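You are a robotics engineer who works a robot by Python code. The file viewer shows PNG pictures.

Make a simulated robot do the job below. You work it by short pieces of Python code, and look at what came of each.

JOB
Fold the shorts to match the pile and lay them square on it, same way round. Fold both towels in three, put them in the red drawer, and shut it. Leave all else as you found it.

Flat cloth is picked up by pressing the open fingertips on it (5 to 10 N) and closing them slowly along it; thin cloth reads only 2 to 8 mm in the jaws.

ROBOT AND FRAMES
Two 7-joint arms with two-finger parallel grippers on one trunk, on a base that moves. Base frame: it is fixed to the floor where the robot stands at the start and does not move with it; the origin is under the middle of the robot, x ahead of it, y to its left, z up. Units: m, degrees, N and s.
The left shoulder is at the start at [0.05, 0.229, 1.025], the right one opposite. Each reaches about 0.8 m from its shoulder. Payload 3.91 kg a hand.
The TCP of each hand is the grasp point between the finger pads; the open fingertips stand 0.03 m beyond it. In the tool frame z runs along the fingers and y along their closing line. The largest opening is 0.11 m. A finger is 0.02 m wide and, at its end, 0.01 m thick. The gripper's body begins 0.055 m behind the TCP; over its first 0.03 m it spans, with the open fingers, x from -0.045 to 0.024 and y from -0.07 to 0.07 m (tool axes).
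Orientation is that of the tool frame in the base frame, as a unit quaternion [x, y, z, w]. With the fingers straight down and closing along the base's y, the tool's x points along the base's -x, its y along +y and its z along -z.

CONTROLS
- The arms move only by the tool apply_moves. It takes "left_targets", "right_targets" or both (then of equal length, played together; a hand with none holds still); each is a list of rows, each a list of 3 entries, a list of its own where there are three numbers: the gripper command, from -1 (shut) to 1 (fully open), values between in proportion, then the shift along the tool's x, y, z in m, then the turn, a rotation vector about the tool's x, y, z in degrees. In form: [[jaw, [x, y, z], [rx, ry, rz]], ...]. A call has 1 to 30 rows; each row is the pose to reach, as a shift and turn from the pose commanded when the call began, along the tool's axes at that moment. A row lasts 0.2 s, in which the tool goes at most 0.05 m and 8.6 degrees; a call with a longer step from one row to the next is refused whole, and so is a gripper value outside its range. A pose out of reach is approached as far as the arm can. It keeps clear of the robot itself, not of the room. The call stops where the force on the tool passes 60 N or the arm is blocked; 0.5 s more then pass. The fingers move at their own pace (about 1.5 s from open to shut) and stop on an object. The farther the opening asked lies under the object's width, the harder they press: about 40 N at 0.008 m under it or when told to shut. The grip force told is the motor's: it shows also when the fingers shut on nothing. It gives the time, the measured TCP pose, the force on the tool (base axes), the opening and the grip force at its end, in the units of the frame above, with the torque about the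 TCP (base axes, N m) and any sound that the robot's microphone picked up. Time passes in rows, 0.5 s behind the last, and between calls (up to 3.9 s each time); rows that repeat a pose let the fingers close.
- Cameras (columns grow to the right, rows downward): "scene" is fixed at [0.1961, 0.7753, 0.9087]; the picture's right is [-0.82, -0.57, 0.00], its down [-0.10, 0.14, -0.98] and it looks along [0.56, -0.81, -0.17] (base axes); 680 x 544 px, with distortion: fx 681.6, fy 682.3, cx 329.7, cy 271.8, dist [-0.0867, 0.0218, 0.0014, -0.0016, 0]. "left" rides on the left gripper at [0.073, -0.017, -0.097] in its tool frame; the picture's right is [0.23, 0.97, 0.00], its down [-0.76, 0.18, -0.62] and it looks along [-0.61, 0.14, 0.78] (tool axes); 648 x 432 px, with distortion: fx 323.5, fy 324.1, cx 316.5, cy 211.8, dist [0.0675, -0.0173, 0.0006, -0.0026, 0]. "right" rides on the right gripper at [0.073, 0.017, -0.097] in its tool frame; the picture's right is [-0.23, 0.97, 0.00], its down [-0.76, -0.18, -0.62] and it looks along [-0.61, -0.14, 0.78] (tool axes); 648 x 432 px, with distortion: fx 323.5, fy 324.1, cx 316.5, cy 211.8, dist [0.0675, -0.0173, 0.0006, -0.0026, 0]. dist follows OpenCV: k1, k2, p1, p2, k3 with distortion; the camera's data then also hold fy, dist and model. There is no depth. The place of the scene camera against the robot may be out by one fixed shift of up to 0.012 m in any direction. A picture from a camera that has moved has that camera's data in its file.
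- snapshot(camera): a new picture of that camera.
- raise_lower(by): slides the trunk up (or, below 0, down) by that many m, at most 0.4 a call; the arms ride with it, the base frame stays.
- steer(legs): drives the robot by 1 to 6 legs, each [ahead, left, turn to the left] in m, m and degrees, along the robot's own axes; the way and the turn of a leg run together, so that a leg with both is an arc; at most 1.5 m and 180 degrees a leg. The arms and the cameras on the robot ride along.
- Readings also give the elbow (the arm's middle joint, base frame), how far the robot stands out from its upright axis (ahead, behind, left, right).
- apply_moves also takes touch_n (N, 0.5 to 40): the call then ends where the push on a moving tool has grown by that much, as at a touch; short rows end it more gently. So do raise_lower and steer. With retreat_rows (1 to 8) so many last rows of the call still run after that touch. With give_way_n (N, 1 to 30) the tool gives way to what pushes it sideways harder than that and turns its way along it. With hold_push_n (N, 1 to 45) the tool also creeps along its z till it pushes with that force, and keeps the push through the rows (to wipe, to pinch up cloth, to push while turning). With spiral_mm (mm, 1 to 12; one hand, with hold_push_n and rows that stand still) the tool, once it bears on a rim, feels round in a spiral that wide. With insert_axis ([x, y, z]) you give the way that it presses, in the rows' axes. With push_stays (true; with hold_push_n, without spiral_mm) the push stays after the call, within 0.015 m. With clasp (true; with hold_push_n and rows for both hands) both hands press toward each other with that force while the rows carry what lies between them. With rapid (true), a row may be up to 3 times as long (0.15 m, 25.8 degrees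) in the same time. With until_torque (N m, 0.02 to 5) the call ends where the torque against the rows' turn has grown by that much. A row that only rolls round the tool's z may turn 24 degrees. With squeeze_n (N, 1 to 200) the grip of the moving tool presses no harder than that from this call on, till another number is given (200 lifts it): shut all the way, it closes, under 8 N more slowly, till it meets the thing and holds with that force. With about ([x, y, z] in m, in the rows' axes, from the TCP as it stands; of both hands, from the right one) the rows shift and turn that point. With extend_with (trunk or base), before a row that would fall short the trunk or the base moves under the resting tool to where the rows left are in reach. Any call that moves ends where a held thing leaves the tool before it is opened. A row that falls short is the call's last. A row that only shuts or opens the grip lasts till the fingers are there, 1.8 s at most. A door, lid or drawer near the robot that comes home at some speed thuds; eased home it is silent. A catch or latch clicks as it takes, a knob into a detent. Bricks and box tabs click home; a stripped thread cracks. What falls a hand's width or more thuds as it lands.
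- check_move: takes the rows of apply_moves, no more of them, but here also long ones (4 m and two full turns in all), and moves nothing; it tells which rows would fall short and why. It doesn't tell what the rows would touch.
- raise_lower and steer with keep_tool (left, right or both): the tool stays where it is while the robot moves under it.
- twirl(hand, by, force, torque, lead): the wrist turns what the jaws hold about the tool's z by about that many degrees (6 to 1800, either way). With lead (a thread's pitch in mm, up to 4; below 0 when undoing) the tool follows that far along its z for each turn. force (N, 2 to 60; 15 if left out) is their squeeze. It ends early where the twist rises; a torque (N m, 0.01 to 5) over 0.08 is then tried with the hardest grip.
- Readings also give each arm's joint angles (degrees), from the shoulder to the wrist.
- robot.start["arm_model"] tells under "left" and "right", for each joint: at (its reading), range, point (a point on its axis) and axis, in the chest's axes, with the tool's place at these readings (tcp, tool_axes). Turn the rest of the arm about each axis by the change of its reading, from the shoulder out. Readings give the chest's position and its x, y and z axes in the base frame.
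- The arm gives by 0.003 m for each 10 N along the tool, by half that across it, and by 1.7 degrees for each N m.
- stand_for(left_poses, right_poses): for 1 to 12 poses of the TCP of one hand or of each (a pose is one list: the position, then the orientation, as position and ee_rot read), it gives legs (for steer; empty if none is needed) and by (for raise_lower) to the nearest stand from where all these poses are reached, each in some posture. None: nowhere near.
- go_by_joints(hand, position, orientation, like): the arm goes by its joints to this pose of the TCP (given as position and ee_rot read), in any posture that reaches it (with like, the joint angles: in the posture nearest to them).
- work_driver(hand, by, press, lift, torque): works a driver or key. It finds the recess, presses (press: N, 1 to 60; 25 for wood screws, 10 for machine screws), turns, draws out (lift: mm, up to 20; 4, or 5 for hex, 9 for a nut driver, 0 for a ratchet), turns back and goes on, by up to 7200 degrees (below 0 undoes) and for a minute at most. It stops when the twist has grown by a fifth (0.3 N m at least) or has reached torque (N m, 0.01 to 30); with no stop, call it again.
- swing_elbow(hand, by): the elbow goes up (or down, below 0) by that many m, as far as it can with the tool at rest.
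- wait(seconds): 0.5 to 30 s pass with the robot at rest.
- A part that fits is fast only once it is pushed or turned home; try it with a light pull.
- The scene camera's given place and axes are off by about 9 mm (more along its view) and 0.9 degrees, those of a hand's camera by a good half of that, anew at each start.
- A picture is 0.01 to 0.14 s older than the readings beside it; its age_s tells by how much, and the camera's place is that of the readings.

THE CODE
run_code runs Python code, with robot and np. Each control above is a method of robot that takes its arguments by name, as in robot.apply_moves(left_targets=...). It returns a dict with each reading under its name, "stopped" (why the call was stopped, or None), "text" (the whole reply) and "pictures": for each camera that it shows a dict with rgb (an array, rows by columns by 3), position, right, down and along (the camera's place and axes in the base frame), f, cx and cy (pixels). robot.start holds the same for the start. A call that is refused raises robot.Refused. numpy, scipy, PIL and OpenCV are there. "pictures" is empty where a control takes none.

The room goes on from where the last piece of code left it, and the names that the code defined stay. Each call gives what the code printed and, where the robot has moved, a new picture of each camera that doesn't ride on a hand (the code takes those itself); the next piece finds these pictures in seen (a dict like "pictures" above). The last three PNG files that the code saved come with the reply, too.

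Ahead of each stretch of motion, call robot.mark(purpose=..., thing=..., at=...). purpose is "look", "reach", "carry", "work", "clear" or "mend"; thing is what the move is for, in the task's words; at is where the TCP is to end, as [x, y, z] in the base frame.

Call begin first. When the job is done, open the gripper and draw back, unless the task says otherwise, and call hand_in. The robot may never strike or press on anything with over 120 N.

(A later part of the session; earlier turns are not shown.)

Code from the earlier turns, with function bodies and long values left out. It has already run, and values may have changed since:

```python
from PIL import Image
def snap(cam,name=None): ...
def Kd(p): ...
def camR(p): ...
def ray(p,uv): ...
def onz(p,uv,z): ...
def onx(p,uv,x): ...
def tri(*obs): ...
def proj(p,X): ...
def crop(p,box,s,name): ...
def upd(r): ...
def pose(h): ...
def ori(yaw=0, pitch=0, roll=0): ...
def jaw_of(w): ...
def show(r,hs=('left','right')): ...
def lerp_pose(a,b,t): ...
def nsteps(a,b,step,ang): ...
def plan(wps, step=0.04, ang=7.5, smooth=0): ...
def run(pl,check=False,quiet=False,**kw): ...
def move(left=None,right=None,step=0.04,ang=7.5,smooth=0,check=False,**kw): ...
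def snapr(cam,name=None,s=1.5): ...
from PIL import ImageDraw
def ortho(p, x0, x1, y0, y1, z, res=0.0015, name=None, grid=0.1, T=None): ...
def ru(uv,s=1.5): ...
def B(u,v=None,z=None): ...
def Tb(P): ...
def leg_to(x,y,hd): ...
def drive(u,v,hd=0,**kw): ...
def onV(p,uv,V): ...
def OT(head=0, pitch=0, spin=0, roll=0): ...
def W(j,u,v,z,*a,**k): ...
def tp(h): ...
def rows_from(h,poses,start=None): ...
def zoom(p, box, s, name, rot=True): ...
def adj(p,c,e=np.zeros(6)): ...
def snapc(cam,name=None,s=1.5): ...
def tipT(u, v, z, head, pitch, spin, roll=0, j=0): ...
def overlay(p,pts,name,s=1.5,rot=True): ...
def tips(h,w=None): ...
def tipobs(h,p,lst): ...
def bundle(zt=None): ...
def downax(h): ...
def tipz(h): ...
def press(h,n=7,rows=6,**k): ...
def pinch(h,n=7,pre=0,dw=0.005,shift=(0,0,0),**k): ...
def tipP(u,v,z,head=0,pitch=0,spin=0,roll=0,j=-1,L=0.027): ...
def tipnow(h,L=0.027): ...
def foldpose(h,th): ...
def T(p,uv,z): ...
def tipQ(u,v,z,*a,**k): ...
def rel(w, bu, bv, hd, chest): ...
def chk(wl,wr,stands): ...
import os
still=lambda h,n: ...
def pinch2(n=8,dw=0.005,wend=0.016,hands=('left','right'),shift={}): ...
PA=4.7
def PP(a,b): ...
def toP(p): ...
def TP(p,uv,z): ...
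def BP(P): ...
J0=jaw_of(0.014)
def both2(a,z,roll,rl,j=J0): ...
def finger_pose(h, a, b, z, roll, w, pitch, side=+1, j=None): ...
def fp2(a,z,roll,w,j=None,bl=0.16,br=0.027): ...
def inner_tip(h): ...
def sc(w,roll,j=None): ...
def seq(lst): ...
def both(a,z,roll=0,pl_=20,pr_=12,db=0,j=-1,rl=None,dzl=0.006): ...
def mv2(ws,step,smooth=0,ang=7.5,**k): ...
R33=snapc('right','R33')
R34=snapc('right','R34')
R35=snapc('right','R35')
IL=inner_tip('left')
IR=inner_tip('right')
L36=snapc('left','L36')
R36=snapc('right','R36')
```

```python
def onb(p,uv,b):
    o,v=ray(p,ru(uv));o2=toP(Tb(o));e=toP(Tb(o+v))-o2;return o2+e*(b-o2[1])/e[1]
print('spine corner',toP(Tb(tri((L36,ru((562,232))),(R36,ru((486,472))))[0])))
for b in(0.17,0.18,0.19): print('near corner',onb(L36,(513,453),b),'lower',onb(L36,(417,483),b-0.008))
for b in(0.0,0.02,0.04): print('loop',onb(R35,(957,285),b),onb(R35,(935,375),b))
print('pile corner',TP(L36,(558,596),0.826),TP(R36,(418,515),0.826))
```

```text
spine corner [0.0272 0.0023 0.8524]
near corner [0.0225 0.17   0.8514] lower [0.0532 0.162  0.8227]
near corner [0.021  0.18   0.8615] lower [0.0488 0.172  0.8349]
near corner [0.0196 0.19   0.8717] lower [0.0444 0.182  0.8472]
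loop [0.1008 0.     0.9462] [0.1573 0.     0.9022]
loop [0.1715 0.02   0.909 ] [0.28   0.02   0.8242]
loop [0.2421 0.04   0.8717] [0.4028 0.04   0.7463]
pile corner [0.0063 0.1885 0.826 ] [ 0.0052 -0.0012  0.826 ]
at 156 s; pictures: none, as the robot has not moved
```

```python
robot.mark(purpose='work',thing='shorts: pat the waistband and the fold flat',at=list(both(0.22,0.85,25)[1][1]))
def fq(a,z,roll,w,bl=0.153,br=0.028,pr_=12,rl=None): return finger_pose('left',a,bl,z+0.0055,roll if rl is None else rl,w,20),finger_pose('right',a,br,z,roll,w,pr_)
r=mv2([fq(0.069,0.874,4,0.07),fq(0.066,0.876,10,0.03),fq(0.064,0.844,10,0.03)],[0.015,0.01,0.011])
r=mv2([fq(0.07,0.885,12,0.03),fq(0.15,0.91,20,0.02),fq(0.232,0.90,27,0.014,bl=0.17,br=0.045,pr_=15,rl=20),fq(0.232,0.855,27,0.014,bl=0.17,br=0.045,pr_=15,rl=20)],[0.02,0.035,0.035,0.012],smooth=0)
L37=snapc('left','L37');R37=snapc('right','R37')
```

```text
7 rows: every row is in reach
t 157.4 stopped: None
left [0.6692 1.3641 0.8764] ypr [14.1 20.   9.8] F [1.0, 0.6, 2.4] open 0.0299 grip 0.2 elb [0.3862, 1.495, 1.131] q [70.6, 0.7, -100.1, 75.9, 50.3, -74.1, 63.4]
right [0.7942 1.3965 0.8728] ypr [-165.8  -12.1  -10.1] F [-0.3, -1.2, 7.6] open 0.0296 grip 0.2 elb [0.696, 1.072, 1.1321] q [69.2, 18.9, -87.9, 60.0, -112.4, 62.2, 67.5]
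base [0.2453, 1.1164, 37.3] chest [0.2439, 1.1174, 1.2375]
  > left joints allow a turn about the tool's z of: [250.0, -150.0]
  > right joints allow a turn about the tool's z of: [110.0, -240.0]
  > stops so far: 2
12 rows: every row is in reach
t 160.3 stopped: None
left [0.6131 1.5272 0.8832] ypr [13.9 20.  20. ] F [0.1, 0.1, 0.0] open 0.0127 grip 0.1 elb [0.3159, 1.575, 1.1541] q [74.5, 20.6, -102.8, 84.4, 47.3, -73.6, 56.9]
right [0.7377 1.5544 0.8751] ypr [-166.2  -15.1  -26.9] F [0.5, -0.6, 2.7] open 0.013 grip 0.0 elb [0.598, 1.198, 1.126] q [67.6, -10.9, -79.6, 20.3, -106.3, 44.1, 49.5]
base [0.2453, 1.1164, 37.4] chest [0.2447, 1.1174, 1.2375]
  > left joints allow a turn about the tool's z of: [240.0, -170.0]
  > right joints allow a turn about the tool's z of: [120.0, -220.0]
  > stops so far: 2
at 160 s; pictures: scene, L37.png, R37.png
```

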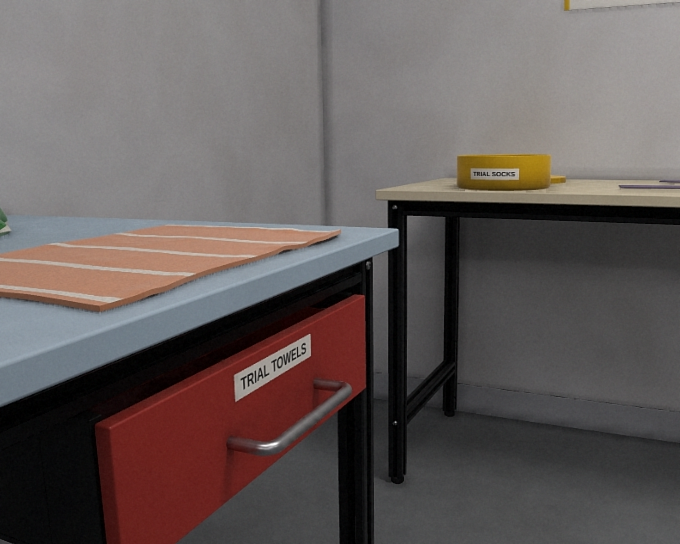

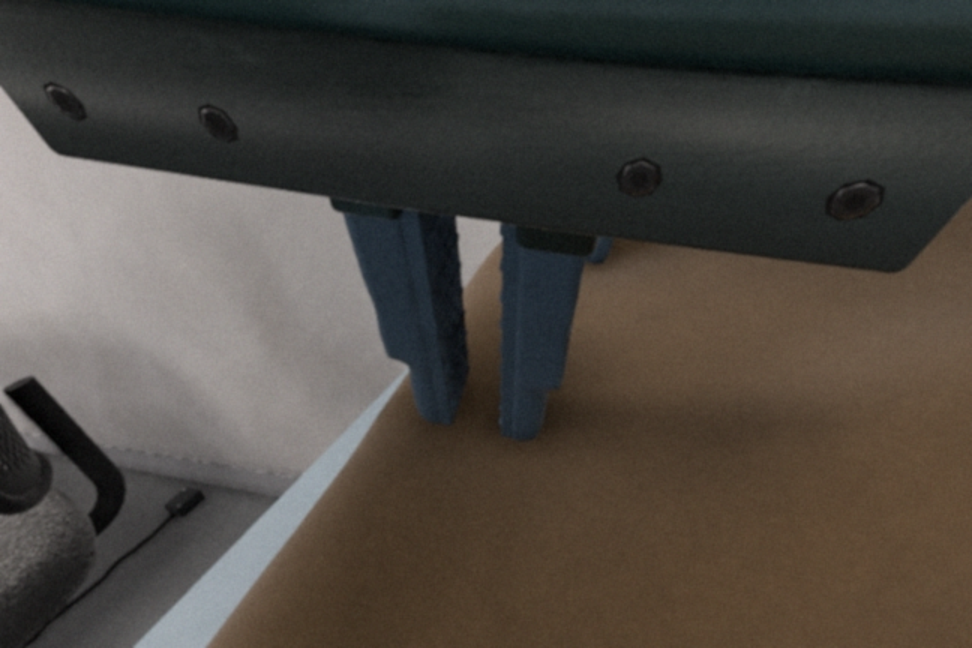

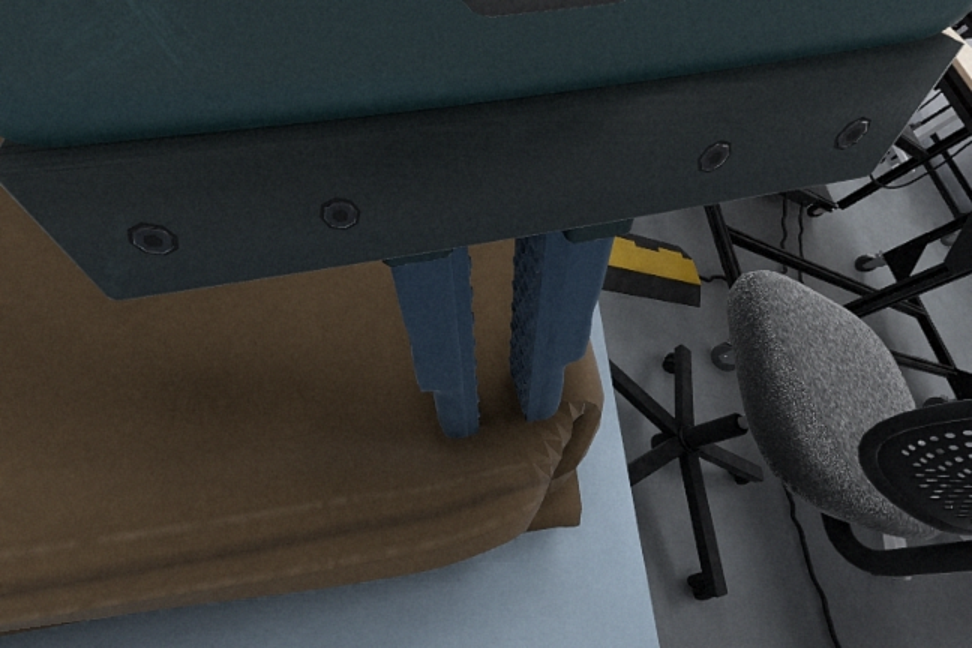

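```python
robot.mark(purpose='clear',thing='shorts',at=list(B(*PP(0.06,0.05),1.12)))
w1=fq(0.225,0.90,25,0.014,bl=0.17,br=0.045,pr_=15,rl=18)
r=mv2([w1,(tipQ(*PP(0.13,0.33),1.06,PA,0,0,0,j=J0),tipQ(*PP(0.06,0.05),1.10,PA,8,-180,0,j=J0))],[0.02,0.04],smooth=1)
L38=snapc('left','L38');R38=snapc('right','R38')
def pair(p,q,z,name,box=(-0.36,0.06,-0.08,0.34),res=0.0007,Tf=None,outline=None):
    ims=[]
    for x in(p,q):
        ortho(x,*box,z,res,'tmp',0.05,T=Tf or BP);im=Image.open('tmp.png').copy()
        if outline is not None:
            ImageDraw.Draw(im).line([((box[3]-a)/res,(box[1]+b)/res) for a,b in outline],fill=(255,0,0))
        ims.append(im)
    c=Image.new('RGB',(ims[0].width*2,ims[0].height));c.paste(ims[0],(0,0));c.paste(ims[1],(ims[0].width,0));c.save(name+'.png');os.remove('tmp.png')
PILE=[(0.003,-0.002),(0.264,0.003),(0.264,0.273),(0.083,0.296),(0.066,0.275),(0.066,0.205),(0.003,0.19),(0.003,-0.002)]
pair(L38,R38,0.84,'c1',outline=PILE)
```

```text
10 rows: every row is in reach
t 162.9 stopped: None
left [0.4862 1.4086 1.0899] ypr [14.   0.2 -0. ] F [0.0, 0.0, -0.4] open 0.0127 grip 0.0 elb [0.2701, 1.6141, 1.2432] q [90.9, 32.5, -82.4, 117.2, 94.3, -96.8, 61.5]
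right [0.771  1.4062 1.1296] ypr [-166.1   -7.6   -0.1] F [0.0, -0.1, -0.2] open 0.0133 grip 0.1 elb [0.699, 1.1079, 1.2621] q [94.3, 13.8, -81.0, 60.8, -98.5, 98.1, 69.5]
base [0.2453, 1.1164, 37.4] chest [0.2447, 1.118, 1.2355]
  > left joints allow a turn about the tool's z of: [230.0, -110.0]
  > right joints allow a turn about the tool's z of: [100.0, -240.0]
  > stops so far: 2
at 163 s; pictures: scene, L38.png, R38.png, c1.png
```

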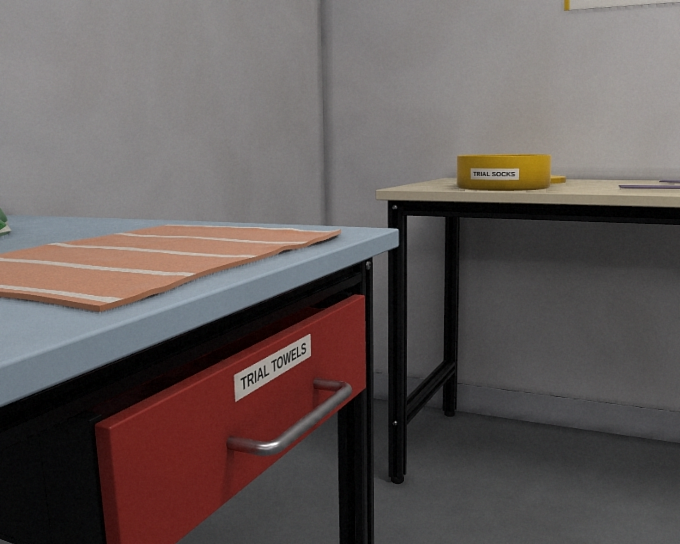

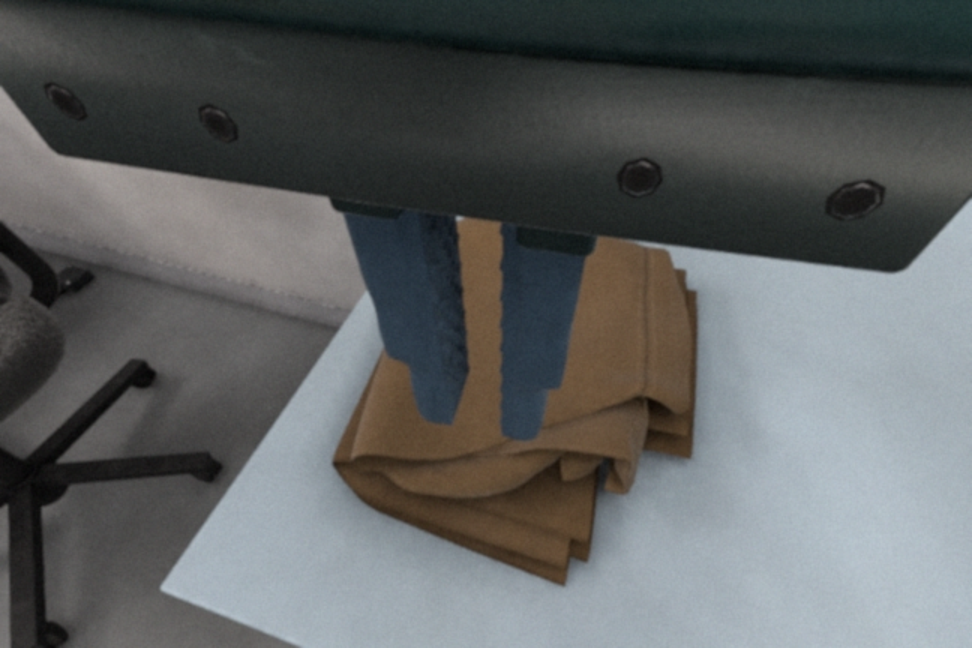

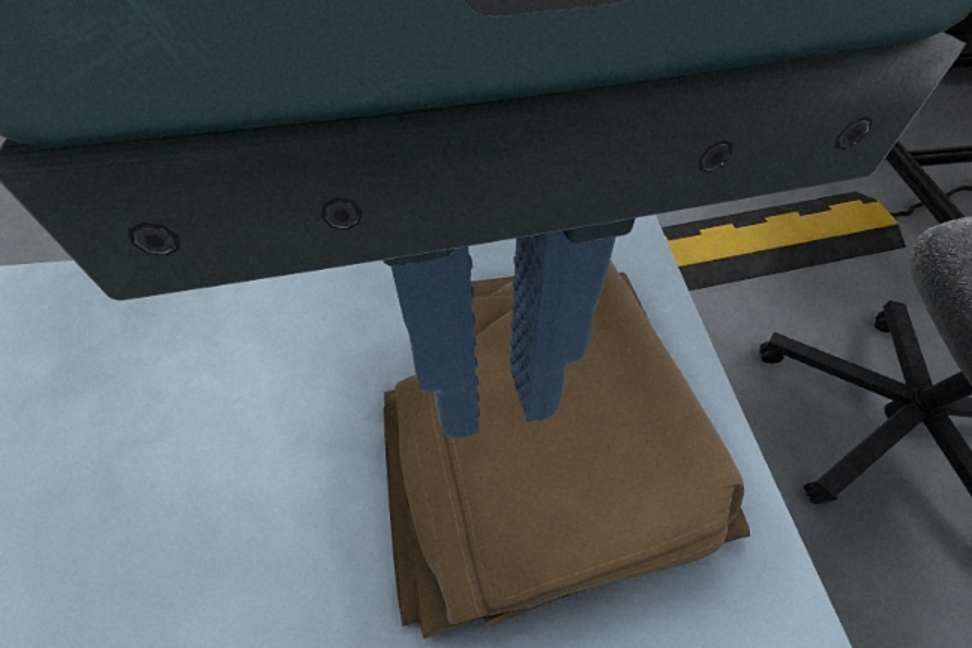

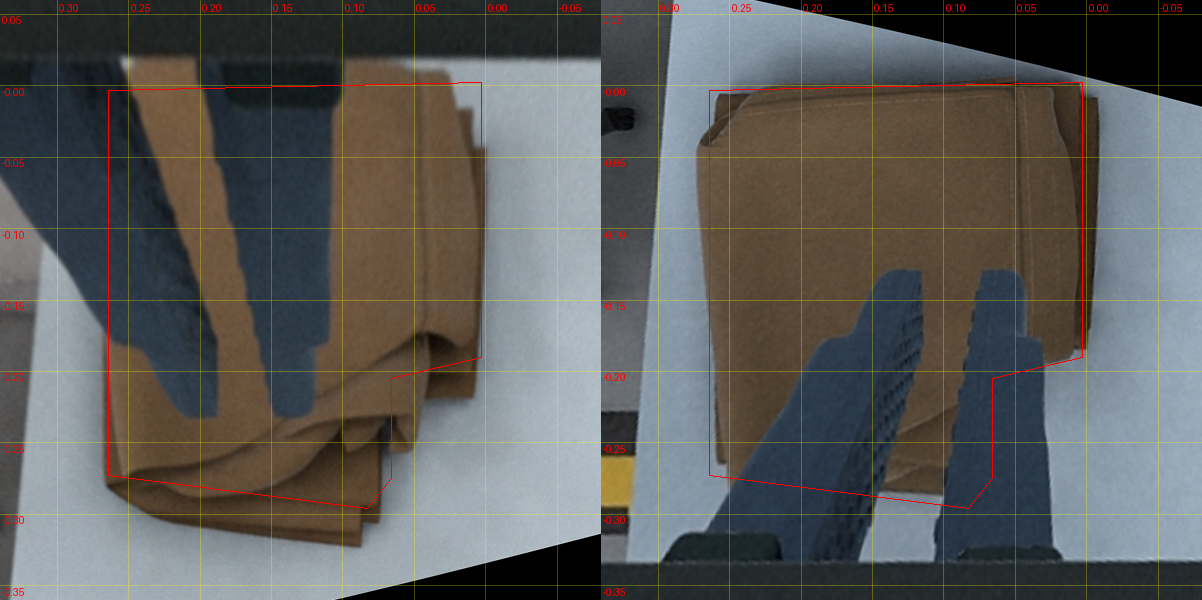

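```python
zoom(L38,(315,375,720,600),4,'c1');zoom(L38,(525,405,675,525),10,'c2')
```

```text
at 163 s; pictures: c1.png, c2.png
```

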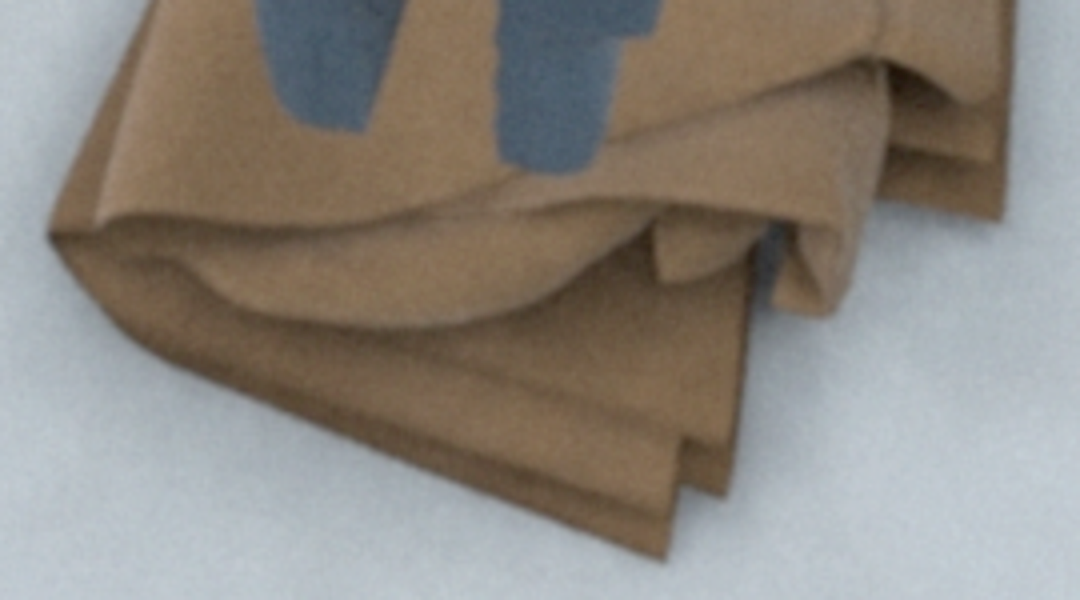

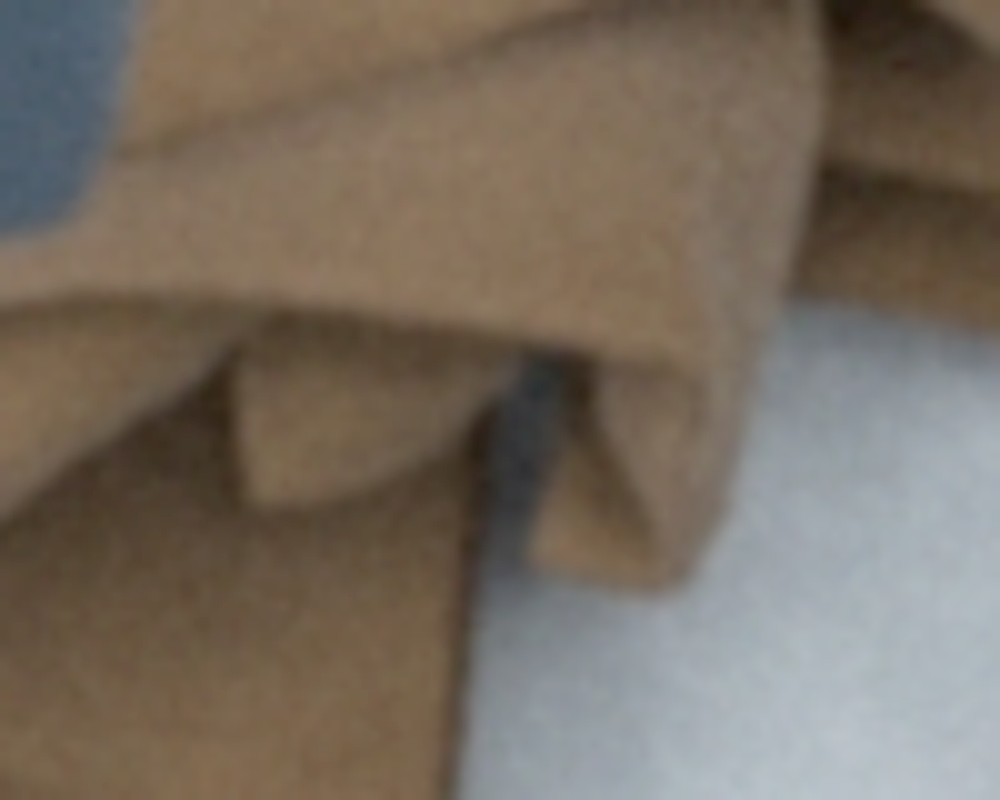

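```python
robot.mark(purpose='mend',thing='shorts: draw out the tucked hem corners',at=list(B(*PP(0.085,0.25),0.86)))
w=tipQ(*PP(0.085,0.285),0.875,PA,20,0,0,j=jaw_of(0.05))
r=move(left=[w],step=0.035,check=True)
if 'every row' in r['text']:
    r=move(left=[w],step=0.035)
    L39=snapc('left','L39');zoom(L39,(300,300,750,600),4,'c1')
```

```text
6 rows: every row is in reach
t 165.1 stopped: None
left [0.5304 1.3728 0.9026] ypr [13.8 19.6 -0. ] F [-0.2, 0.2, -0.4] open 0.0499 grip 0.0 elb [0.2839, 1.5889, 1.137] q [70.1, 26.6, -100.3, 115.4, 46.5, -74.4, 72.8]
base [0.2453, 1.1164, 37.4] chest [0.2447, 1.1179, 1.237]
  > left joints allow a turn about the tool's z of: [280.0, -160.0]
  > stops so far: 2
at 165 s; pictures: scene, L39.png, c1.png
```

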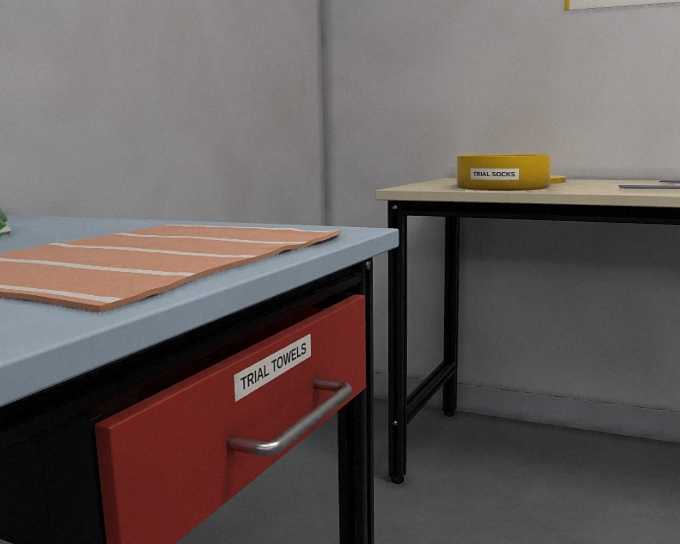

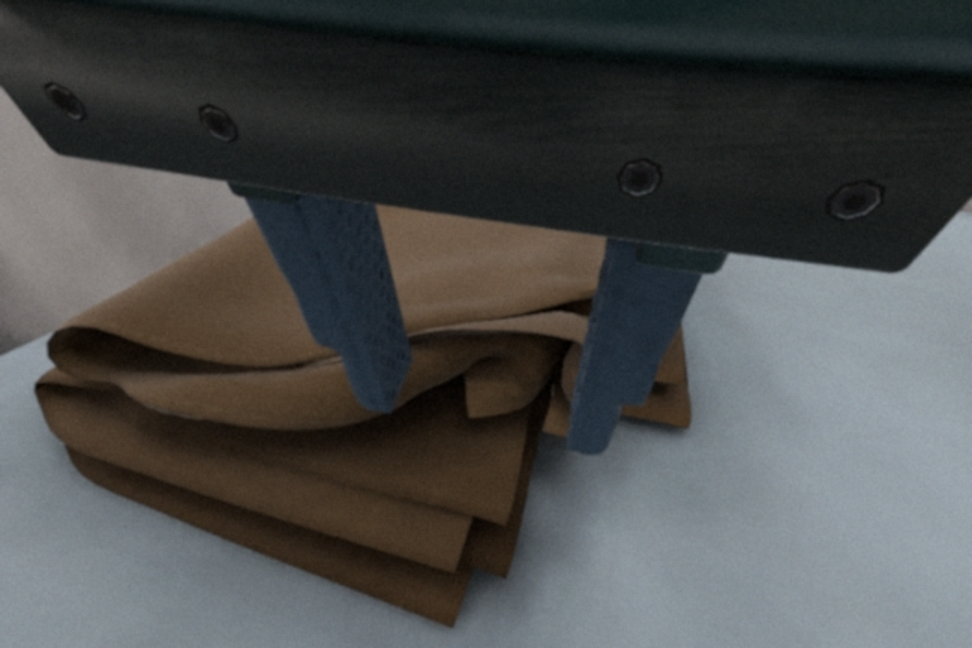

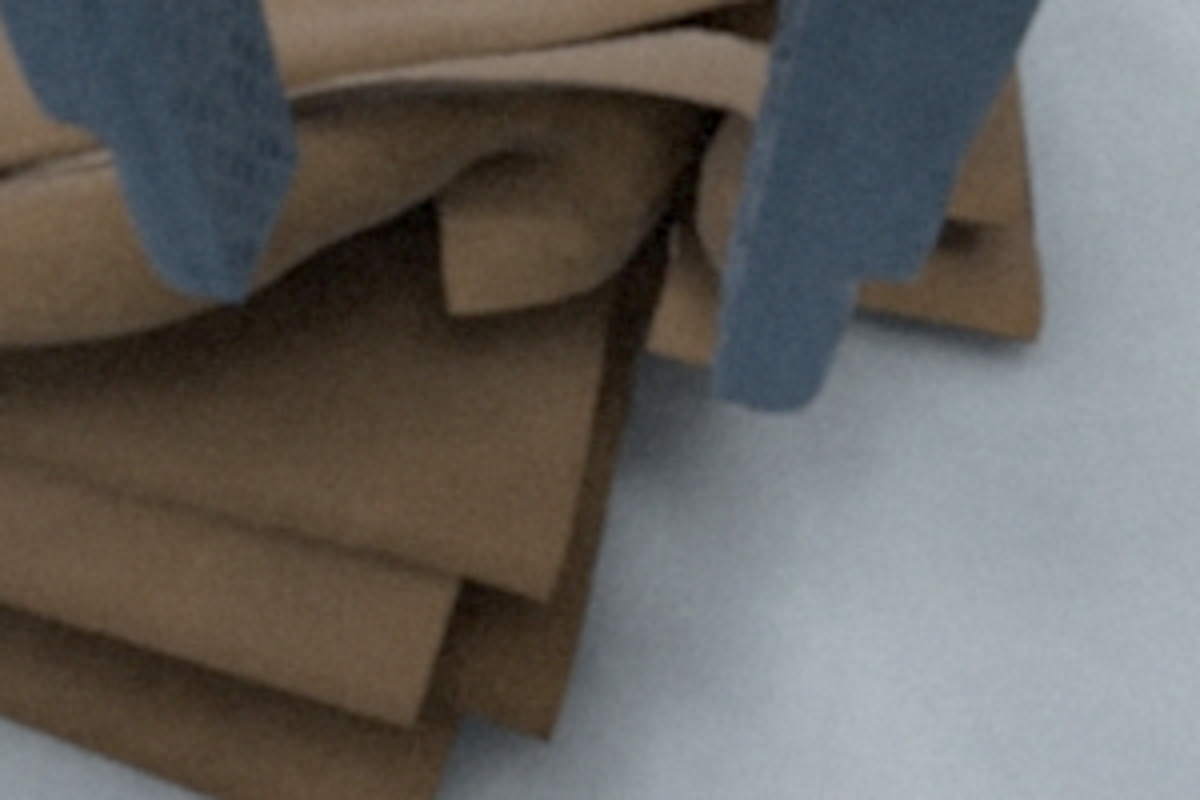

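```python
for n,a,b in[('lower tip',(469,418),(563,480)),('lower inner',(465,375),(561,457)),('upper tip',(543,431),(605,490)),('pile hem corner',(507,524),(589,541)),('pile low corner',(456,571),(567,566)),('lower right',(545,385),(601,462))]:
    X,e=tri((L39,ru(a)),(L38,ru(b)));print(n,toP(Tb(X)),e)
for z in(0.84,0.85,0.86): print(z,TP(L39,(520,331),z),TP(L38,(590,458),z))
```

```text
lower tip [0.0968 0.2546 0.8371] [0.0003, 0.0003]
lower inner [0.1014 0.2432 0.8488] [0.0002, 0.0002]
upper tip [0.0675 0.2564 0.8399] [0.0001, 0.0001]
pile hem corner [0.0739 0.2888 0.8266] [0.0002, 0.0002]
pile low corner [0.0863 0.3071 0.8242] [0.0, 0.0]
lower right [0.0713 0.2395 0.8477] [0.0014, 0.0014]
0.84 [0.0876 0.1898 0.84  ] [0.08   0.2349 0.84  ]
0.85 [0.0859 0.2059 0.85  ] [0.0809 0.2397 0.85  ]
0.86 [0.0841 0.2219 0.86  ] [0.0817 0.2445 0.86  ]
at 165 s; pictures: none, as the robot has not moved
```

```python
def fl(a,b,z,pitch=50,w=0.07,roll=0):
    # left hand; lowest front corner of the +a finger's inner face at (a,b,z)
    j,p,Rr=finger_pose('left',a,b,z,roll,w,pitch)
    return (j,p-Rr.apply([0.009,0,0]),Rr)
r=move(left=[fl(0.107,0.288,0.842)],step=0.02,check=True)
r=move(left=[fl(0.107,0.288,0.842)],step=0.02)
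r=move(left=[fl(0.107,0.286,0.822)],step=0.003,touch_n=1.5)
print([toP(Tb(t)) for t in tips('left')])
L40=snapc('left','L40')
```

```text
5 rows: every row is in reach
t 166.6 stopped: None
left [0.5247 1.3571 0.8686] ypr [14.5 50.1 -0. ] F [-0.1, 0.2, -0.9] open 0.0699 grip 0.1 elb [0.244, 1.575, 1.073] q [55.7, 29.0, -110.0, 119.3, -7.3, -72.7, 93.0]
base [0.2453, 1.1164, 37.3] chest [0.2448, 1.1179, 1.2367]
  > left joints allow a turn about the tool's z of: [310.0, -140.0]
  > stops so far: 2
t 168.0 stopped: stopped in row 5 (left hand): the force on the tool changed by as much as was asked; the commanded pose now lies on the row's line, as far along as the tool got
left [0.5253 1.357  0.8606] ypr [14.1 50.2  0. ] F [0.0, 0.2, 0.1] open 0.0699 grip 0.1 elb [0.2461, 1.5729, 1.0721] q [55.5, 28.6, -111.1, 117.8, -8.4, -71.5, 94.0]
base [0.2453, 1.1164, 37.3] chest [0.2446, 1.1178, 1.2371]
  > left joints allow a turn about the tool's z of: [300.0, -140.0]
  > stops so far: 2
  > stopped in row 5 (left hand): the force on the tool changed by as much as was asked; the commanded pose now lies on the row's line, as far along as the tool got
[array([0.0365, 0.2749, 0.8491]), array([0.1064, 0.275 , 0.8491]), array([0.0365, 0.2877, 0.8337]), array([0.1064, 0.2878, 0.8337])]
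at 168 s; pictures: scene, L40.png
```

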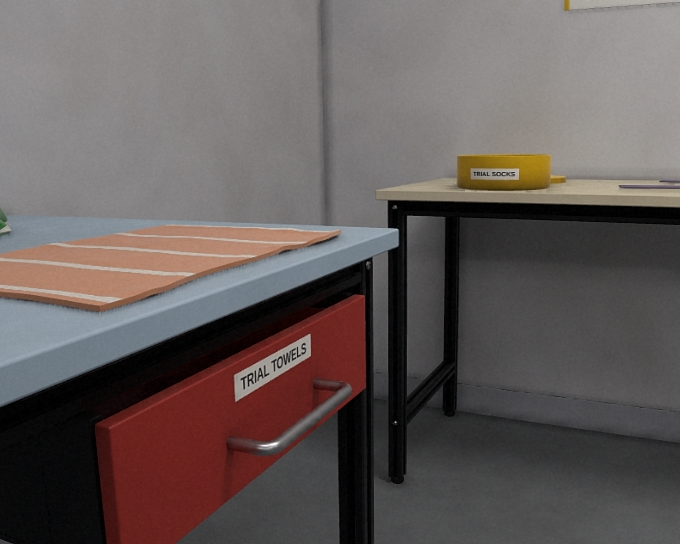

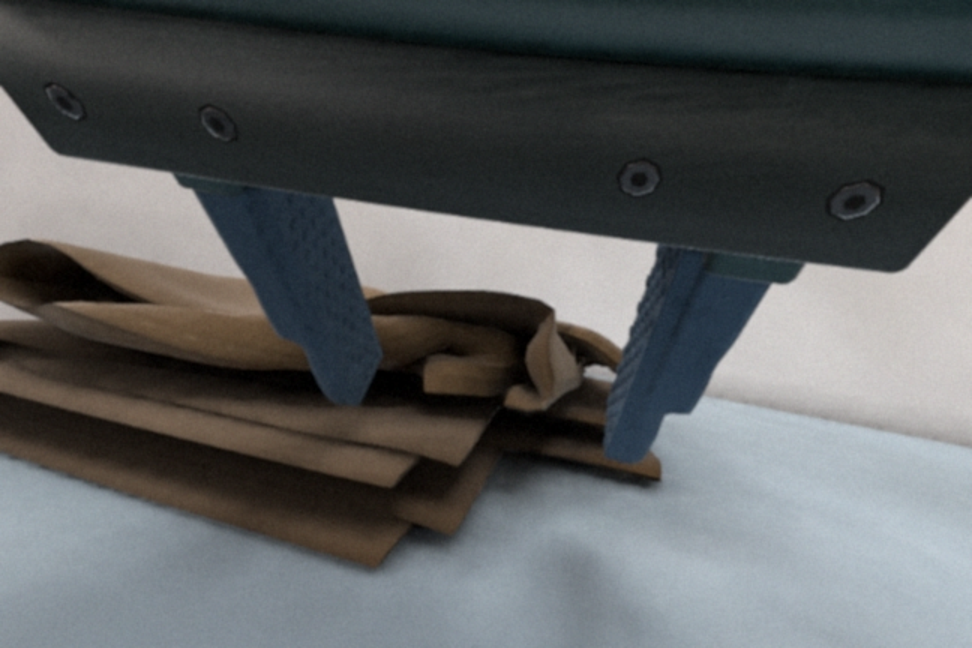

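```python
r=move(left=[fl(0.107,0.252,0.8358),fl(0.085,0.248,0.8362),fl(0.06,0.25,0.838)],step=0.007)
L41=snapc('left','L41')
r=move(left=[fl(0.03,0.258,0.843),fl(0.005,0.28,0.848),fl(0.01,0.31,0.87)],step=0.009)
L42=snapc('left','L42')
```

```text
t 171.1 stopped: None
left [0.572  1.321  0.8637] ypr [14.1 50.1 -0.1] F [-0.1, 0.4, -0.8] open 0.0699 grip 0.0 elb [0.29, 1.5409, 1.061] q [55.2, 18.3, -107.5, 109.9, -3.4, -73.2, 91.8]
base [0.2453, 1.1164, 37.3] chest [0.2448, 1.1177, 1.2374]
  > left joints allow a turn about the tool's z of: [310.0, -130.0]
  > stops so far: 2
t 174.7 stopped: None
left [0.5274 1.2575 0.8961] ypr [14.1 50.1  0. ] F [0.0, 0.2, -0.8] open 0.0699 grip 0.1 elb [0.3061, 1.5109, 1.0418] q [51.8, 12.0, -108.9, 119.3, -5.4, -89.6, 92.2]
base [0.2453, 1.1164, 37.4] chest [0.2447, 1.1178, 1.2369]
  > left joints allow a turn about the tool's z of: [320.0, -120.0]
  > stops so far: 2
at 175 s; pictures: scene, L41.png, L42.png
```

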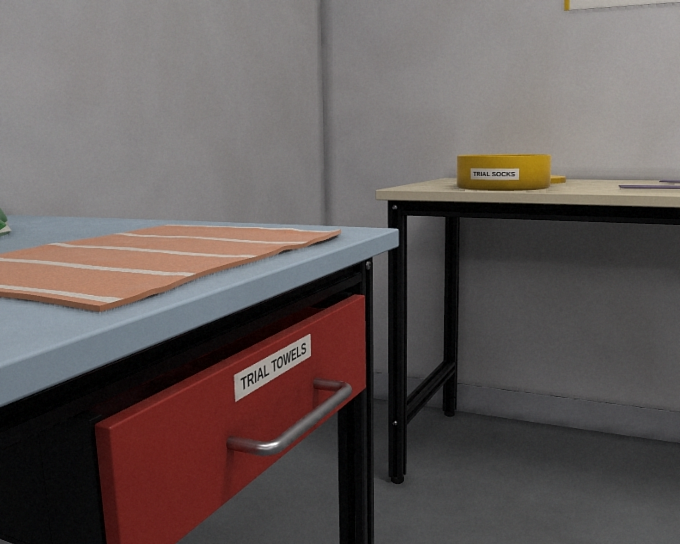

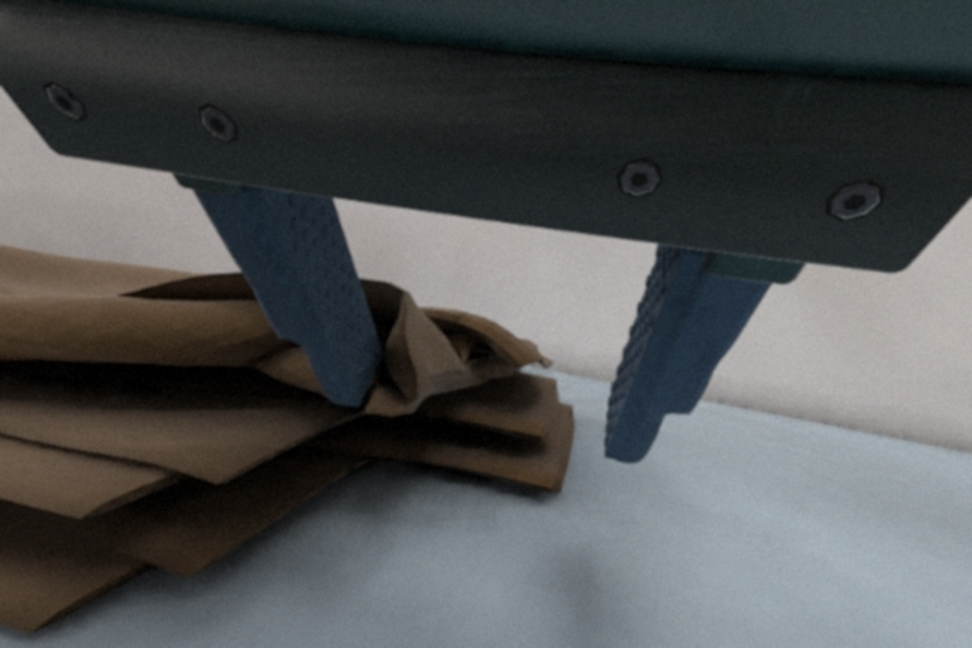

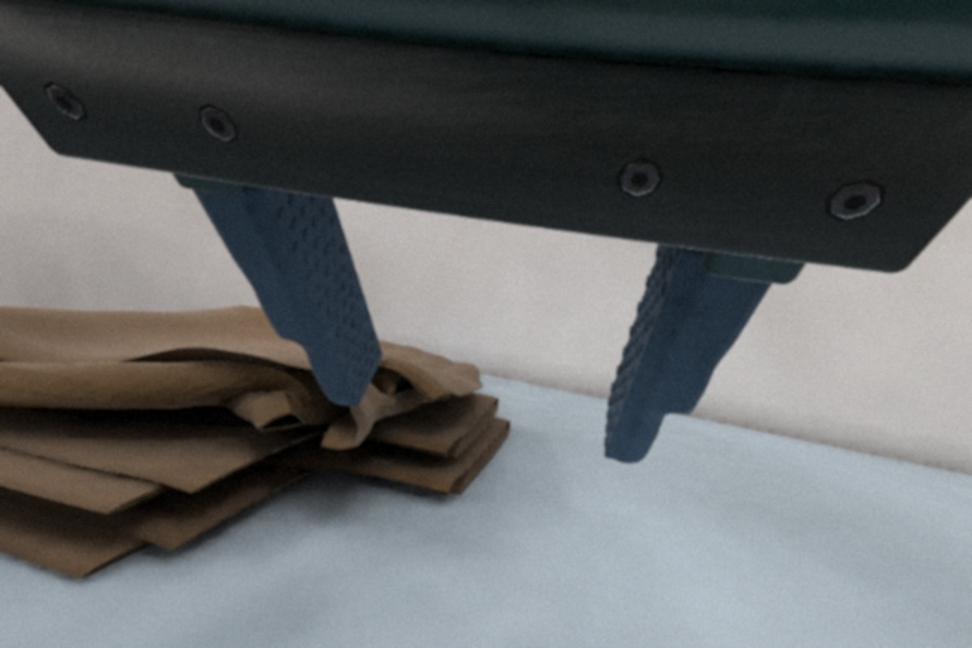

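```python
zoom(L42,(180,300,540,510),5,'c1')
r=move(left=[tipQ(*PP(0.075,0.285),0.885,PA,22,0,0,j=jaw_of(0.09))],step=0.025)
L43=snapc('left','L43');zoom(L43,(330,300,690,540),5,'c2')
```

```text
t 176.3 stopped: None
left [0.5323 1.3621 0.9136] ypr [13.8 22.   0.1] F [0.0, 0.1, -0.4] open 0.09 grip 0.1 elb [0.2789, 1.582, 1.1139] q [65.0, 26.1, -94.5, 117.5, 41.9, -79.6, 71.8]
base [0.2453, 1.1163, 37.3] chest [0.2448, 1.1178, 1.2372]
  > left joints allow a turn about the tool's z of: [290.0, -150.0]
  > stops so far: 2
at 176 s; pictures: scene, c1.png, L43.png, c2.png
```

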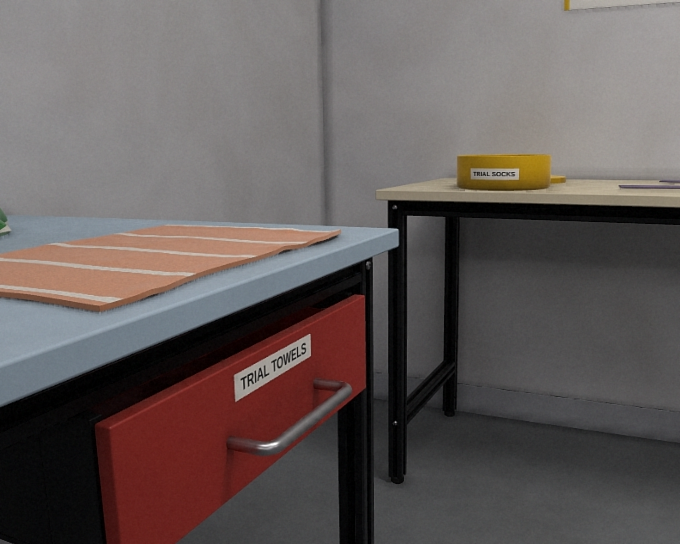

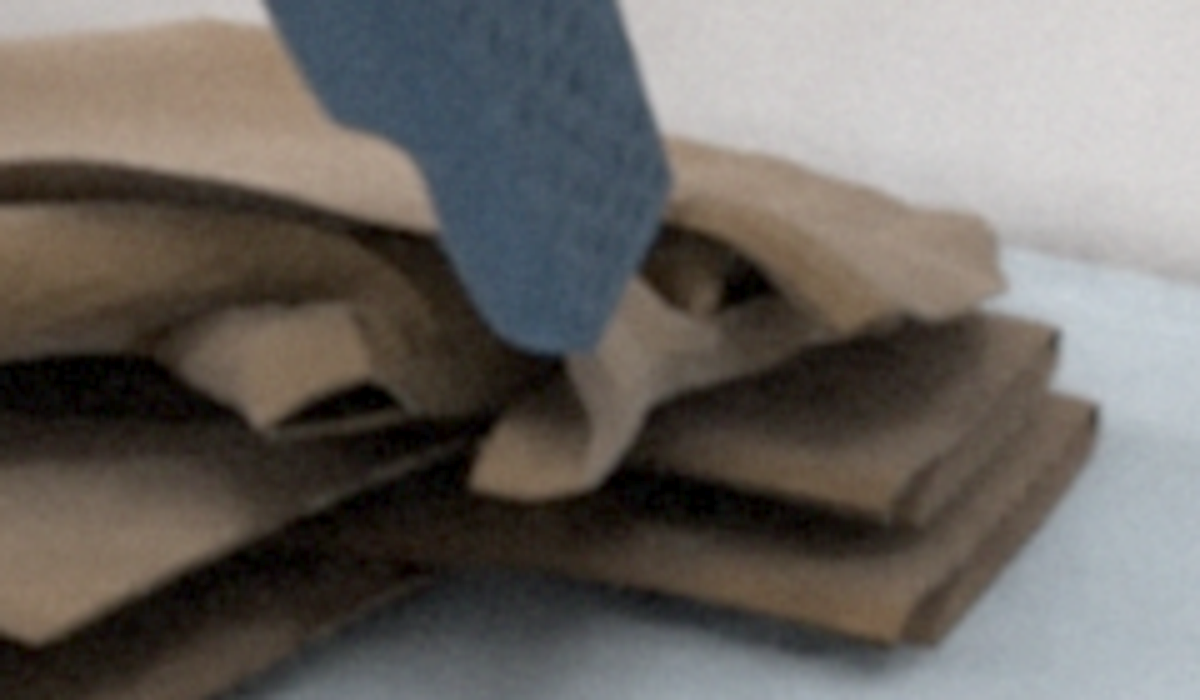

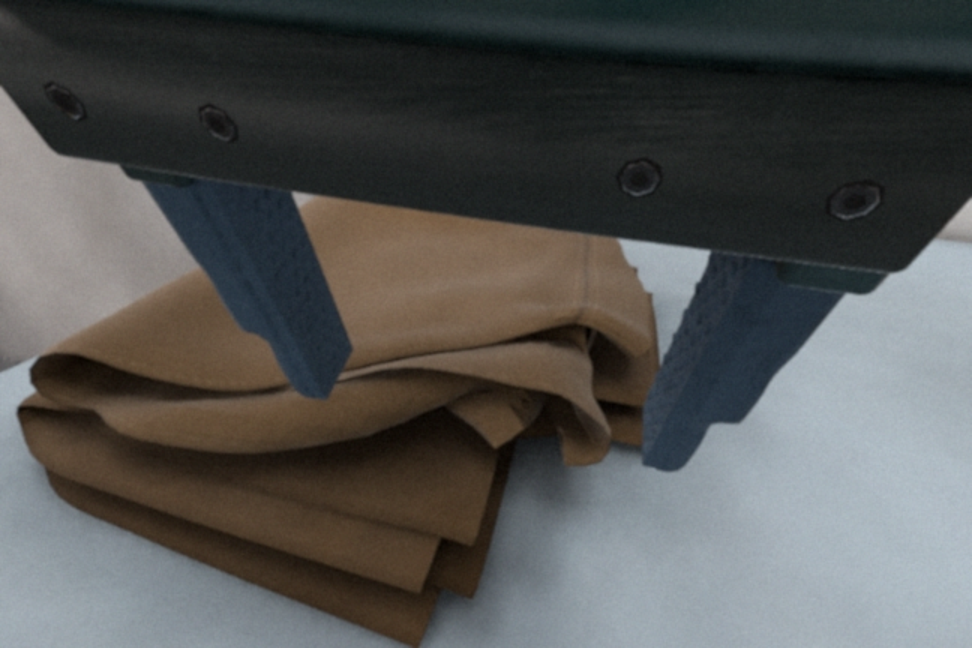

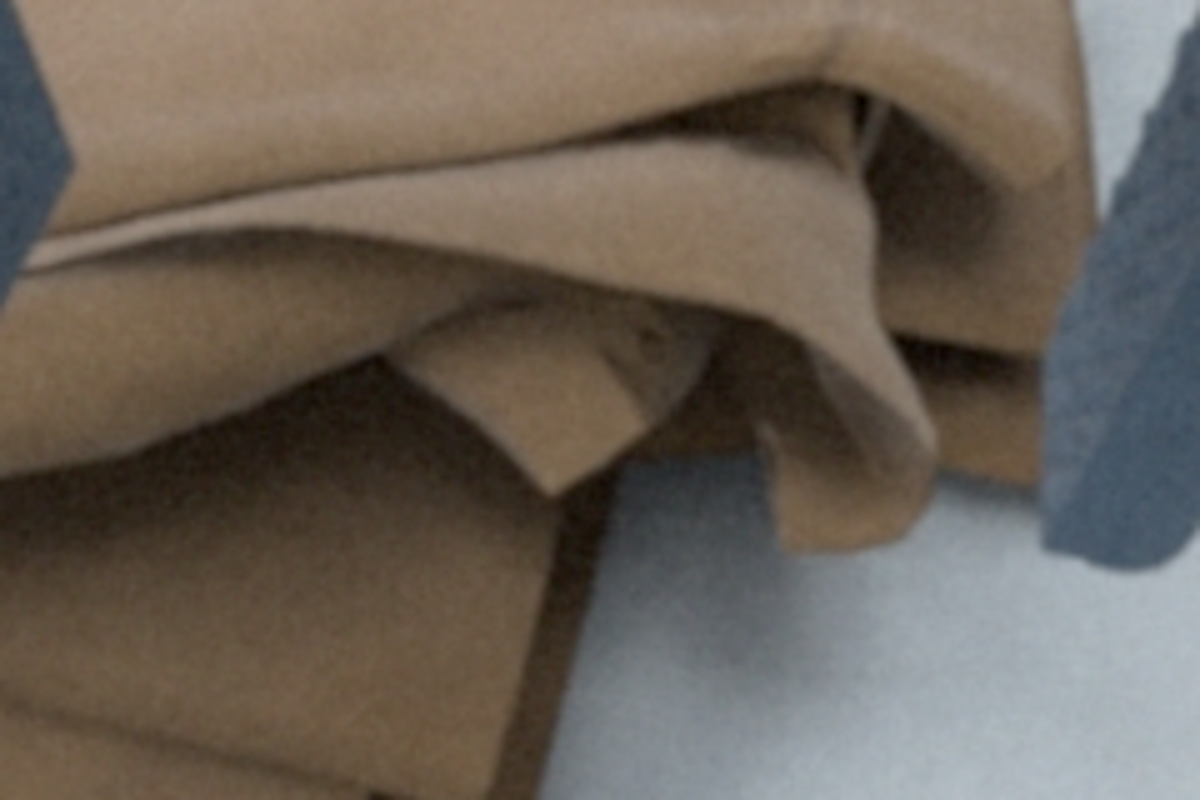

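```python
for n,a,b in[('lower tip',(260,429),(496,449)),('lower right',(291,413),(526,428)),('lower left',(227,406),(445,407)),('upper tip',(322,447),(565,464)),('upper bend',(357,446),(603,460)),('pile hem corner',(190,492),(476,545)),('waist corner',(432,399),(637,356))]:
    X,e=tri((L42,ru(a)),(L43,ru(b)));print(n,toP(Tb(X)),e)
```

```text
lower tip [0.0742 0.2534 0.8378] [0.0002, 0.0002]
lower right [0.0643 0.2478 0.8458] [0.0004, 0.0004]
lower left [0.1004 0.2387 0.8406] [0.0005, 0.0005]
upper tip [0.0468 0.251  0.835 ] [0.0, 0.0]
upper bend [0.0329 0.2476 0.8376] [0.0003, 0.0003]
pile hem corner [0.0739 0.2867 0.8231] [0.0006, 0.0006]
waist corner [0.02   0.1865 0.8509] [0.0003, 0.0003]
at 176 s; pictures: none, as the robot has not moved
```

```python
r=move(left=[fl(0.099,0.28,0.845,45,0.038),fl(0.099,0.262,0.8355,45,0.038),fl(0.099,0.247,0.8352,45,0.038)],step=[0.02,0.008,0.005])
L44=snapc('left','L44')
def flc(a,b,z,pitch=45,j=-1,spin=0,roll=0,head=0):
    Rr=OT(PA+head,pitch,spin,roll);return (j,B(*PP(a,b),z)-Rr.apply([0,0,0.025]),Rr)
p,Rr=pose('left')
r=run({'left':[(jaw_of(w),p,Rr) for w in(0.032,0.026,0.02,0.014)]+[(-1,p,Rr)]*2})
L45=snapc('left','L45')
print(toP(tipnow('left',0.025)))
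```

```text
t 178.9 stopped: None
left [0.5646 1.376  0.8627] ypr [14.  45.  -0.1] F [-0.5, 0.4, -0.7] open 0.0385 grip 0.0 elb [0.251, 1.57, 1.0709] q [54.9, 27.7, -101.3, 111.6, 4.2, -66.0, 82.8]
base [0.2453, 1.1164, 37.4] chest [0.2447, 1.1179, 1.2373]
  > left joints allow a turn about the tool's z of: [300.0, -150.0]
  > stops so far: 2
t 181.5 stopped: None
left [0.5647 1.3762 0.8634] ypr [14.  45.  -0.1] F [0.1, 1.0, 0.9] open 0.0018 grip 40.2 elb [0.251, 1.57, 1.0709] q [54.9, 27.7, -101.2, 111.6, 4.4, -66.1, 82.7]
base [0.2453, 1.1164, 37.4] chest [0.2447, 1.1179, 1.2373]
  > left joints allow a turn about the tool's z of: [300.0, -150.0]
  > stops so far: 2
[0.0805 0.2438 0.8457]
at 182 s; pictures: scene, L44.png, L45.png
```

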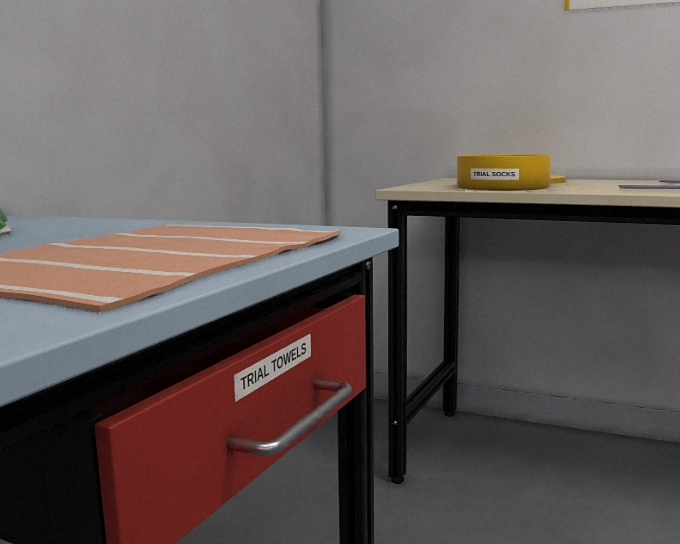

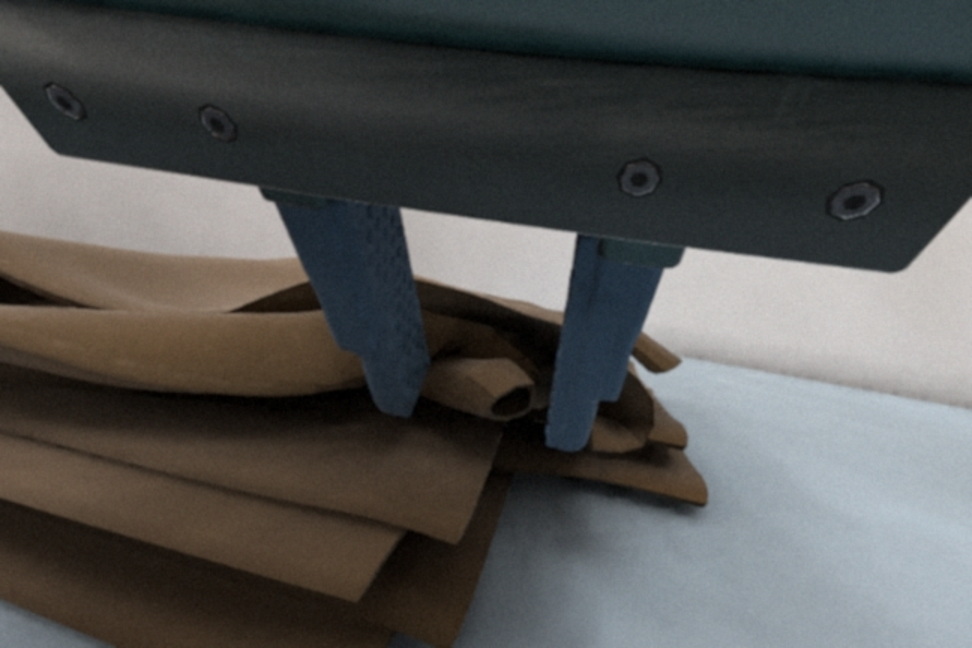

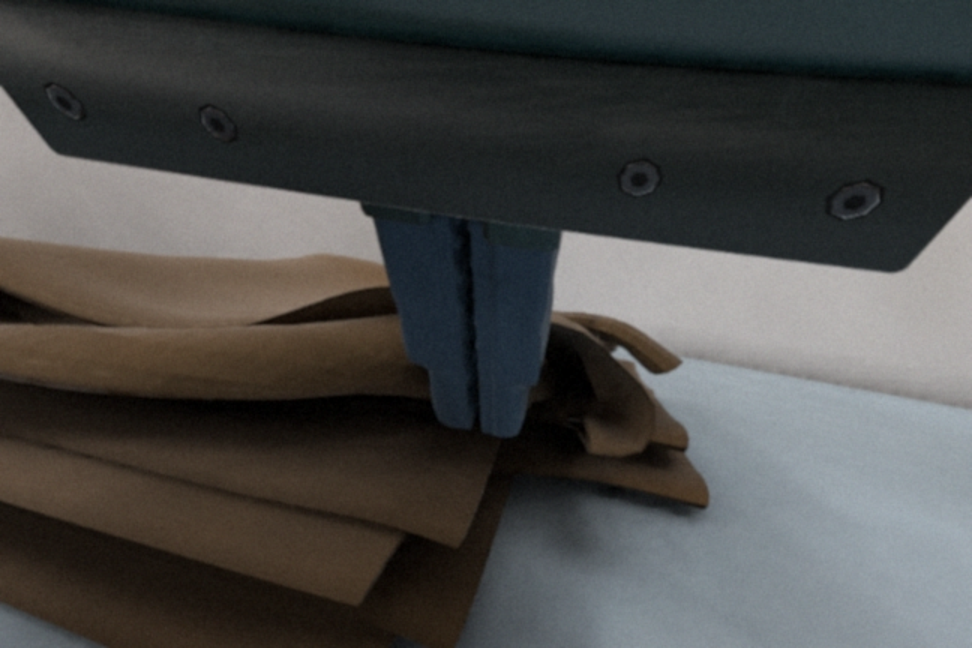

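```python
r=move(left=[flc(0.075,0.262,0.85),flc(0.066,0.285,0.85)],step=0.007)
L46=snapc('left','L46')
```

```text
t 183.3 stopped: None
left [0.5284 1.3523 0.8664] ypr [14.1 44.9 -0.1] F [1.4, 1.4, -0.6] open 0.0018 grip 40.2 elb [0.2391, 1.5679, 1.0611] q [52.2, 28.7, -103.2, 118.7, -0.1, -72.6, 85.0]
base [0.2453, 1.1164, 37.4] chest [0.2449, 1.118, 1.2365]
  > left joints allow a turn about the tool's z of: [310.0, -140.0]
  > stops so far: 2
at 183 s; pictures: scene, L46.png
```

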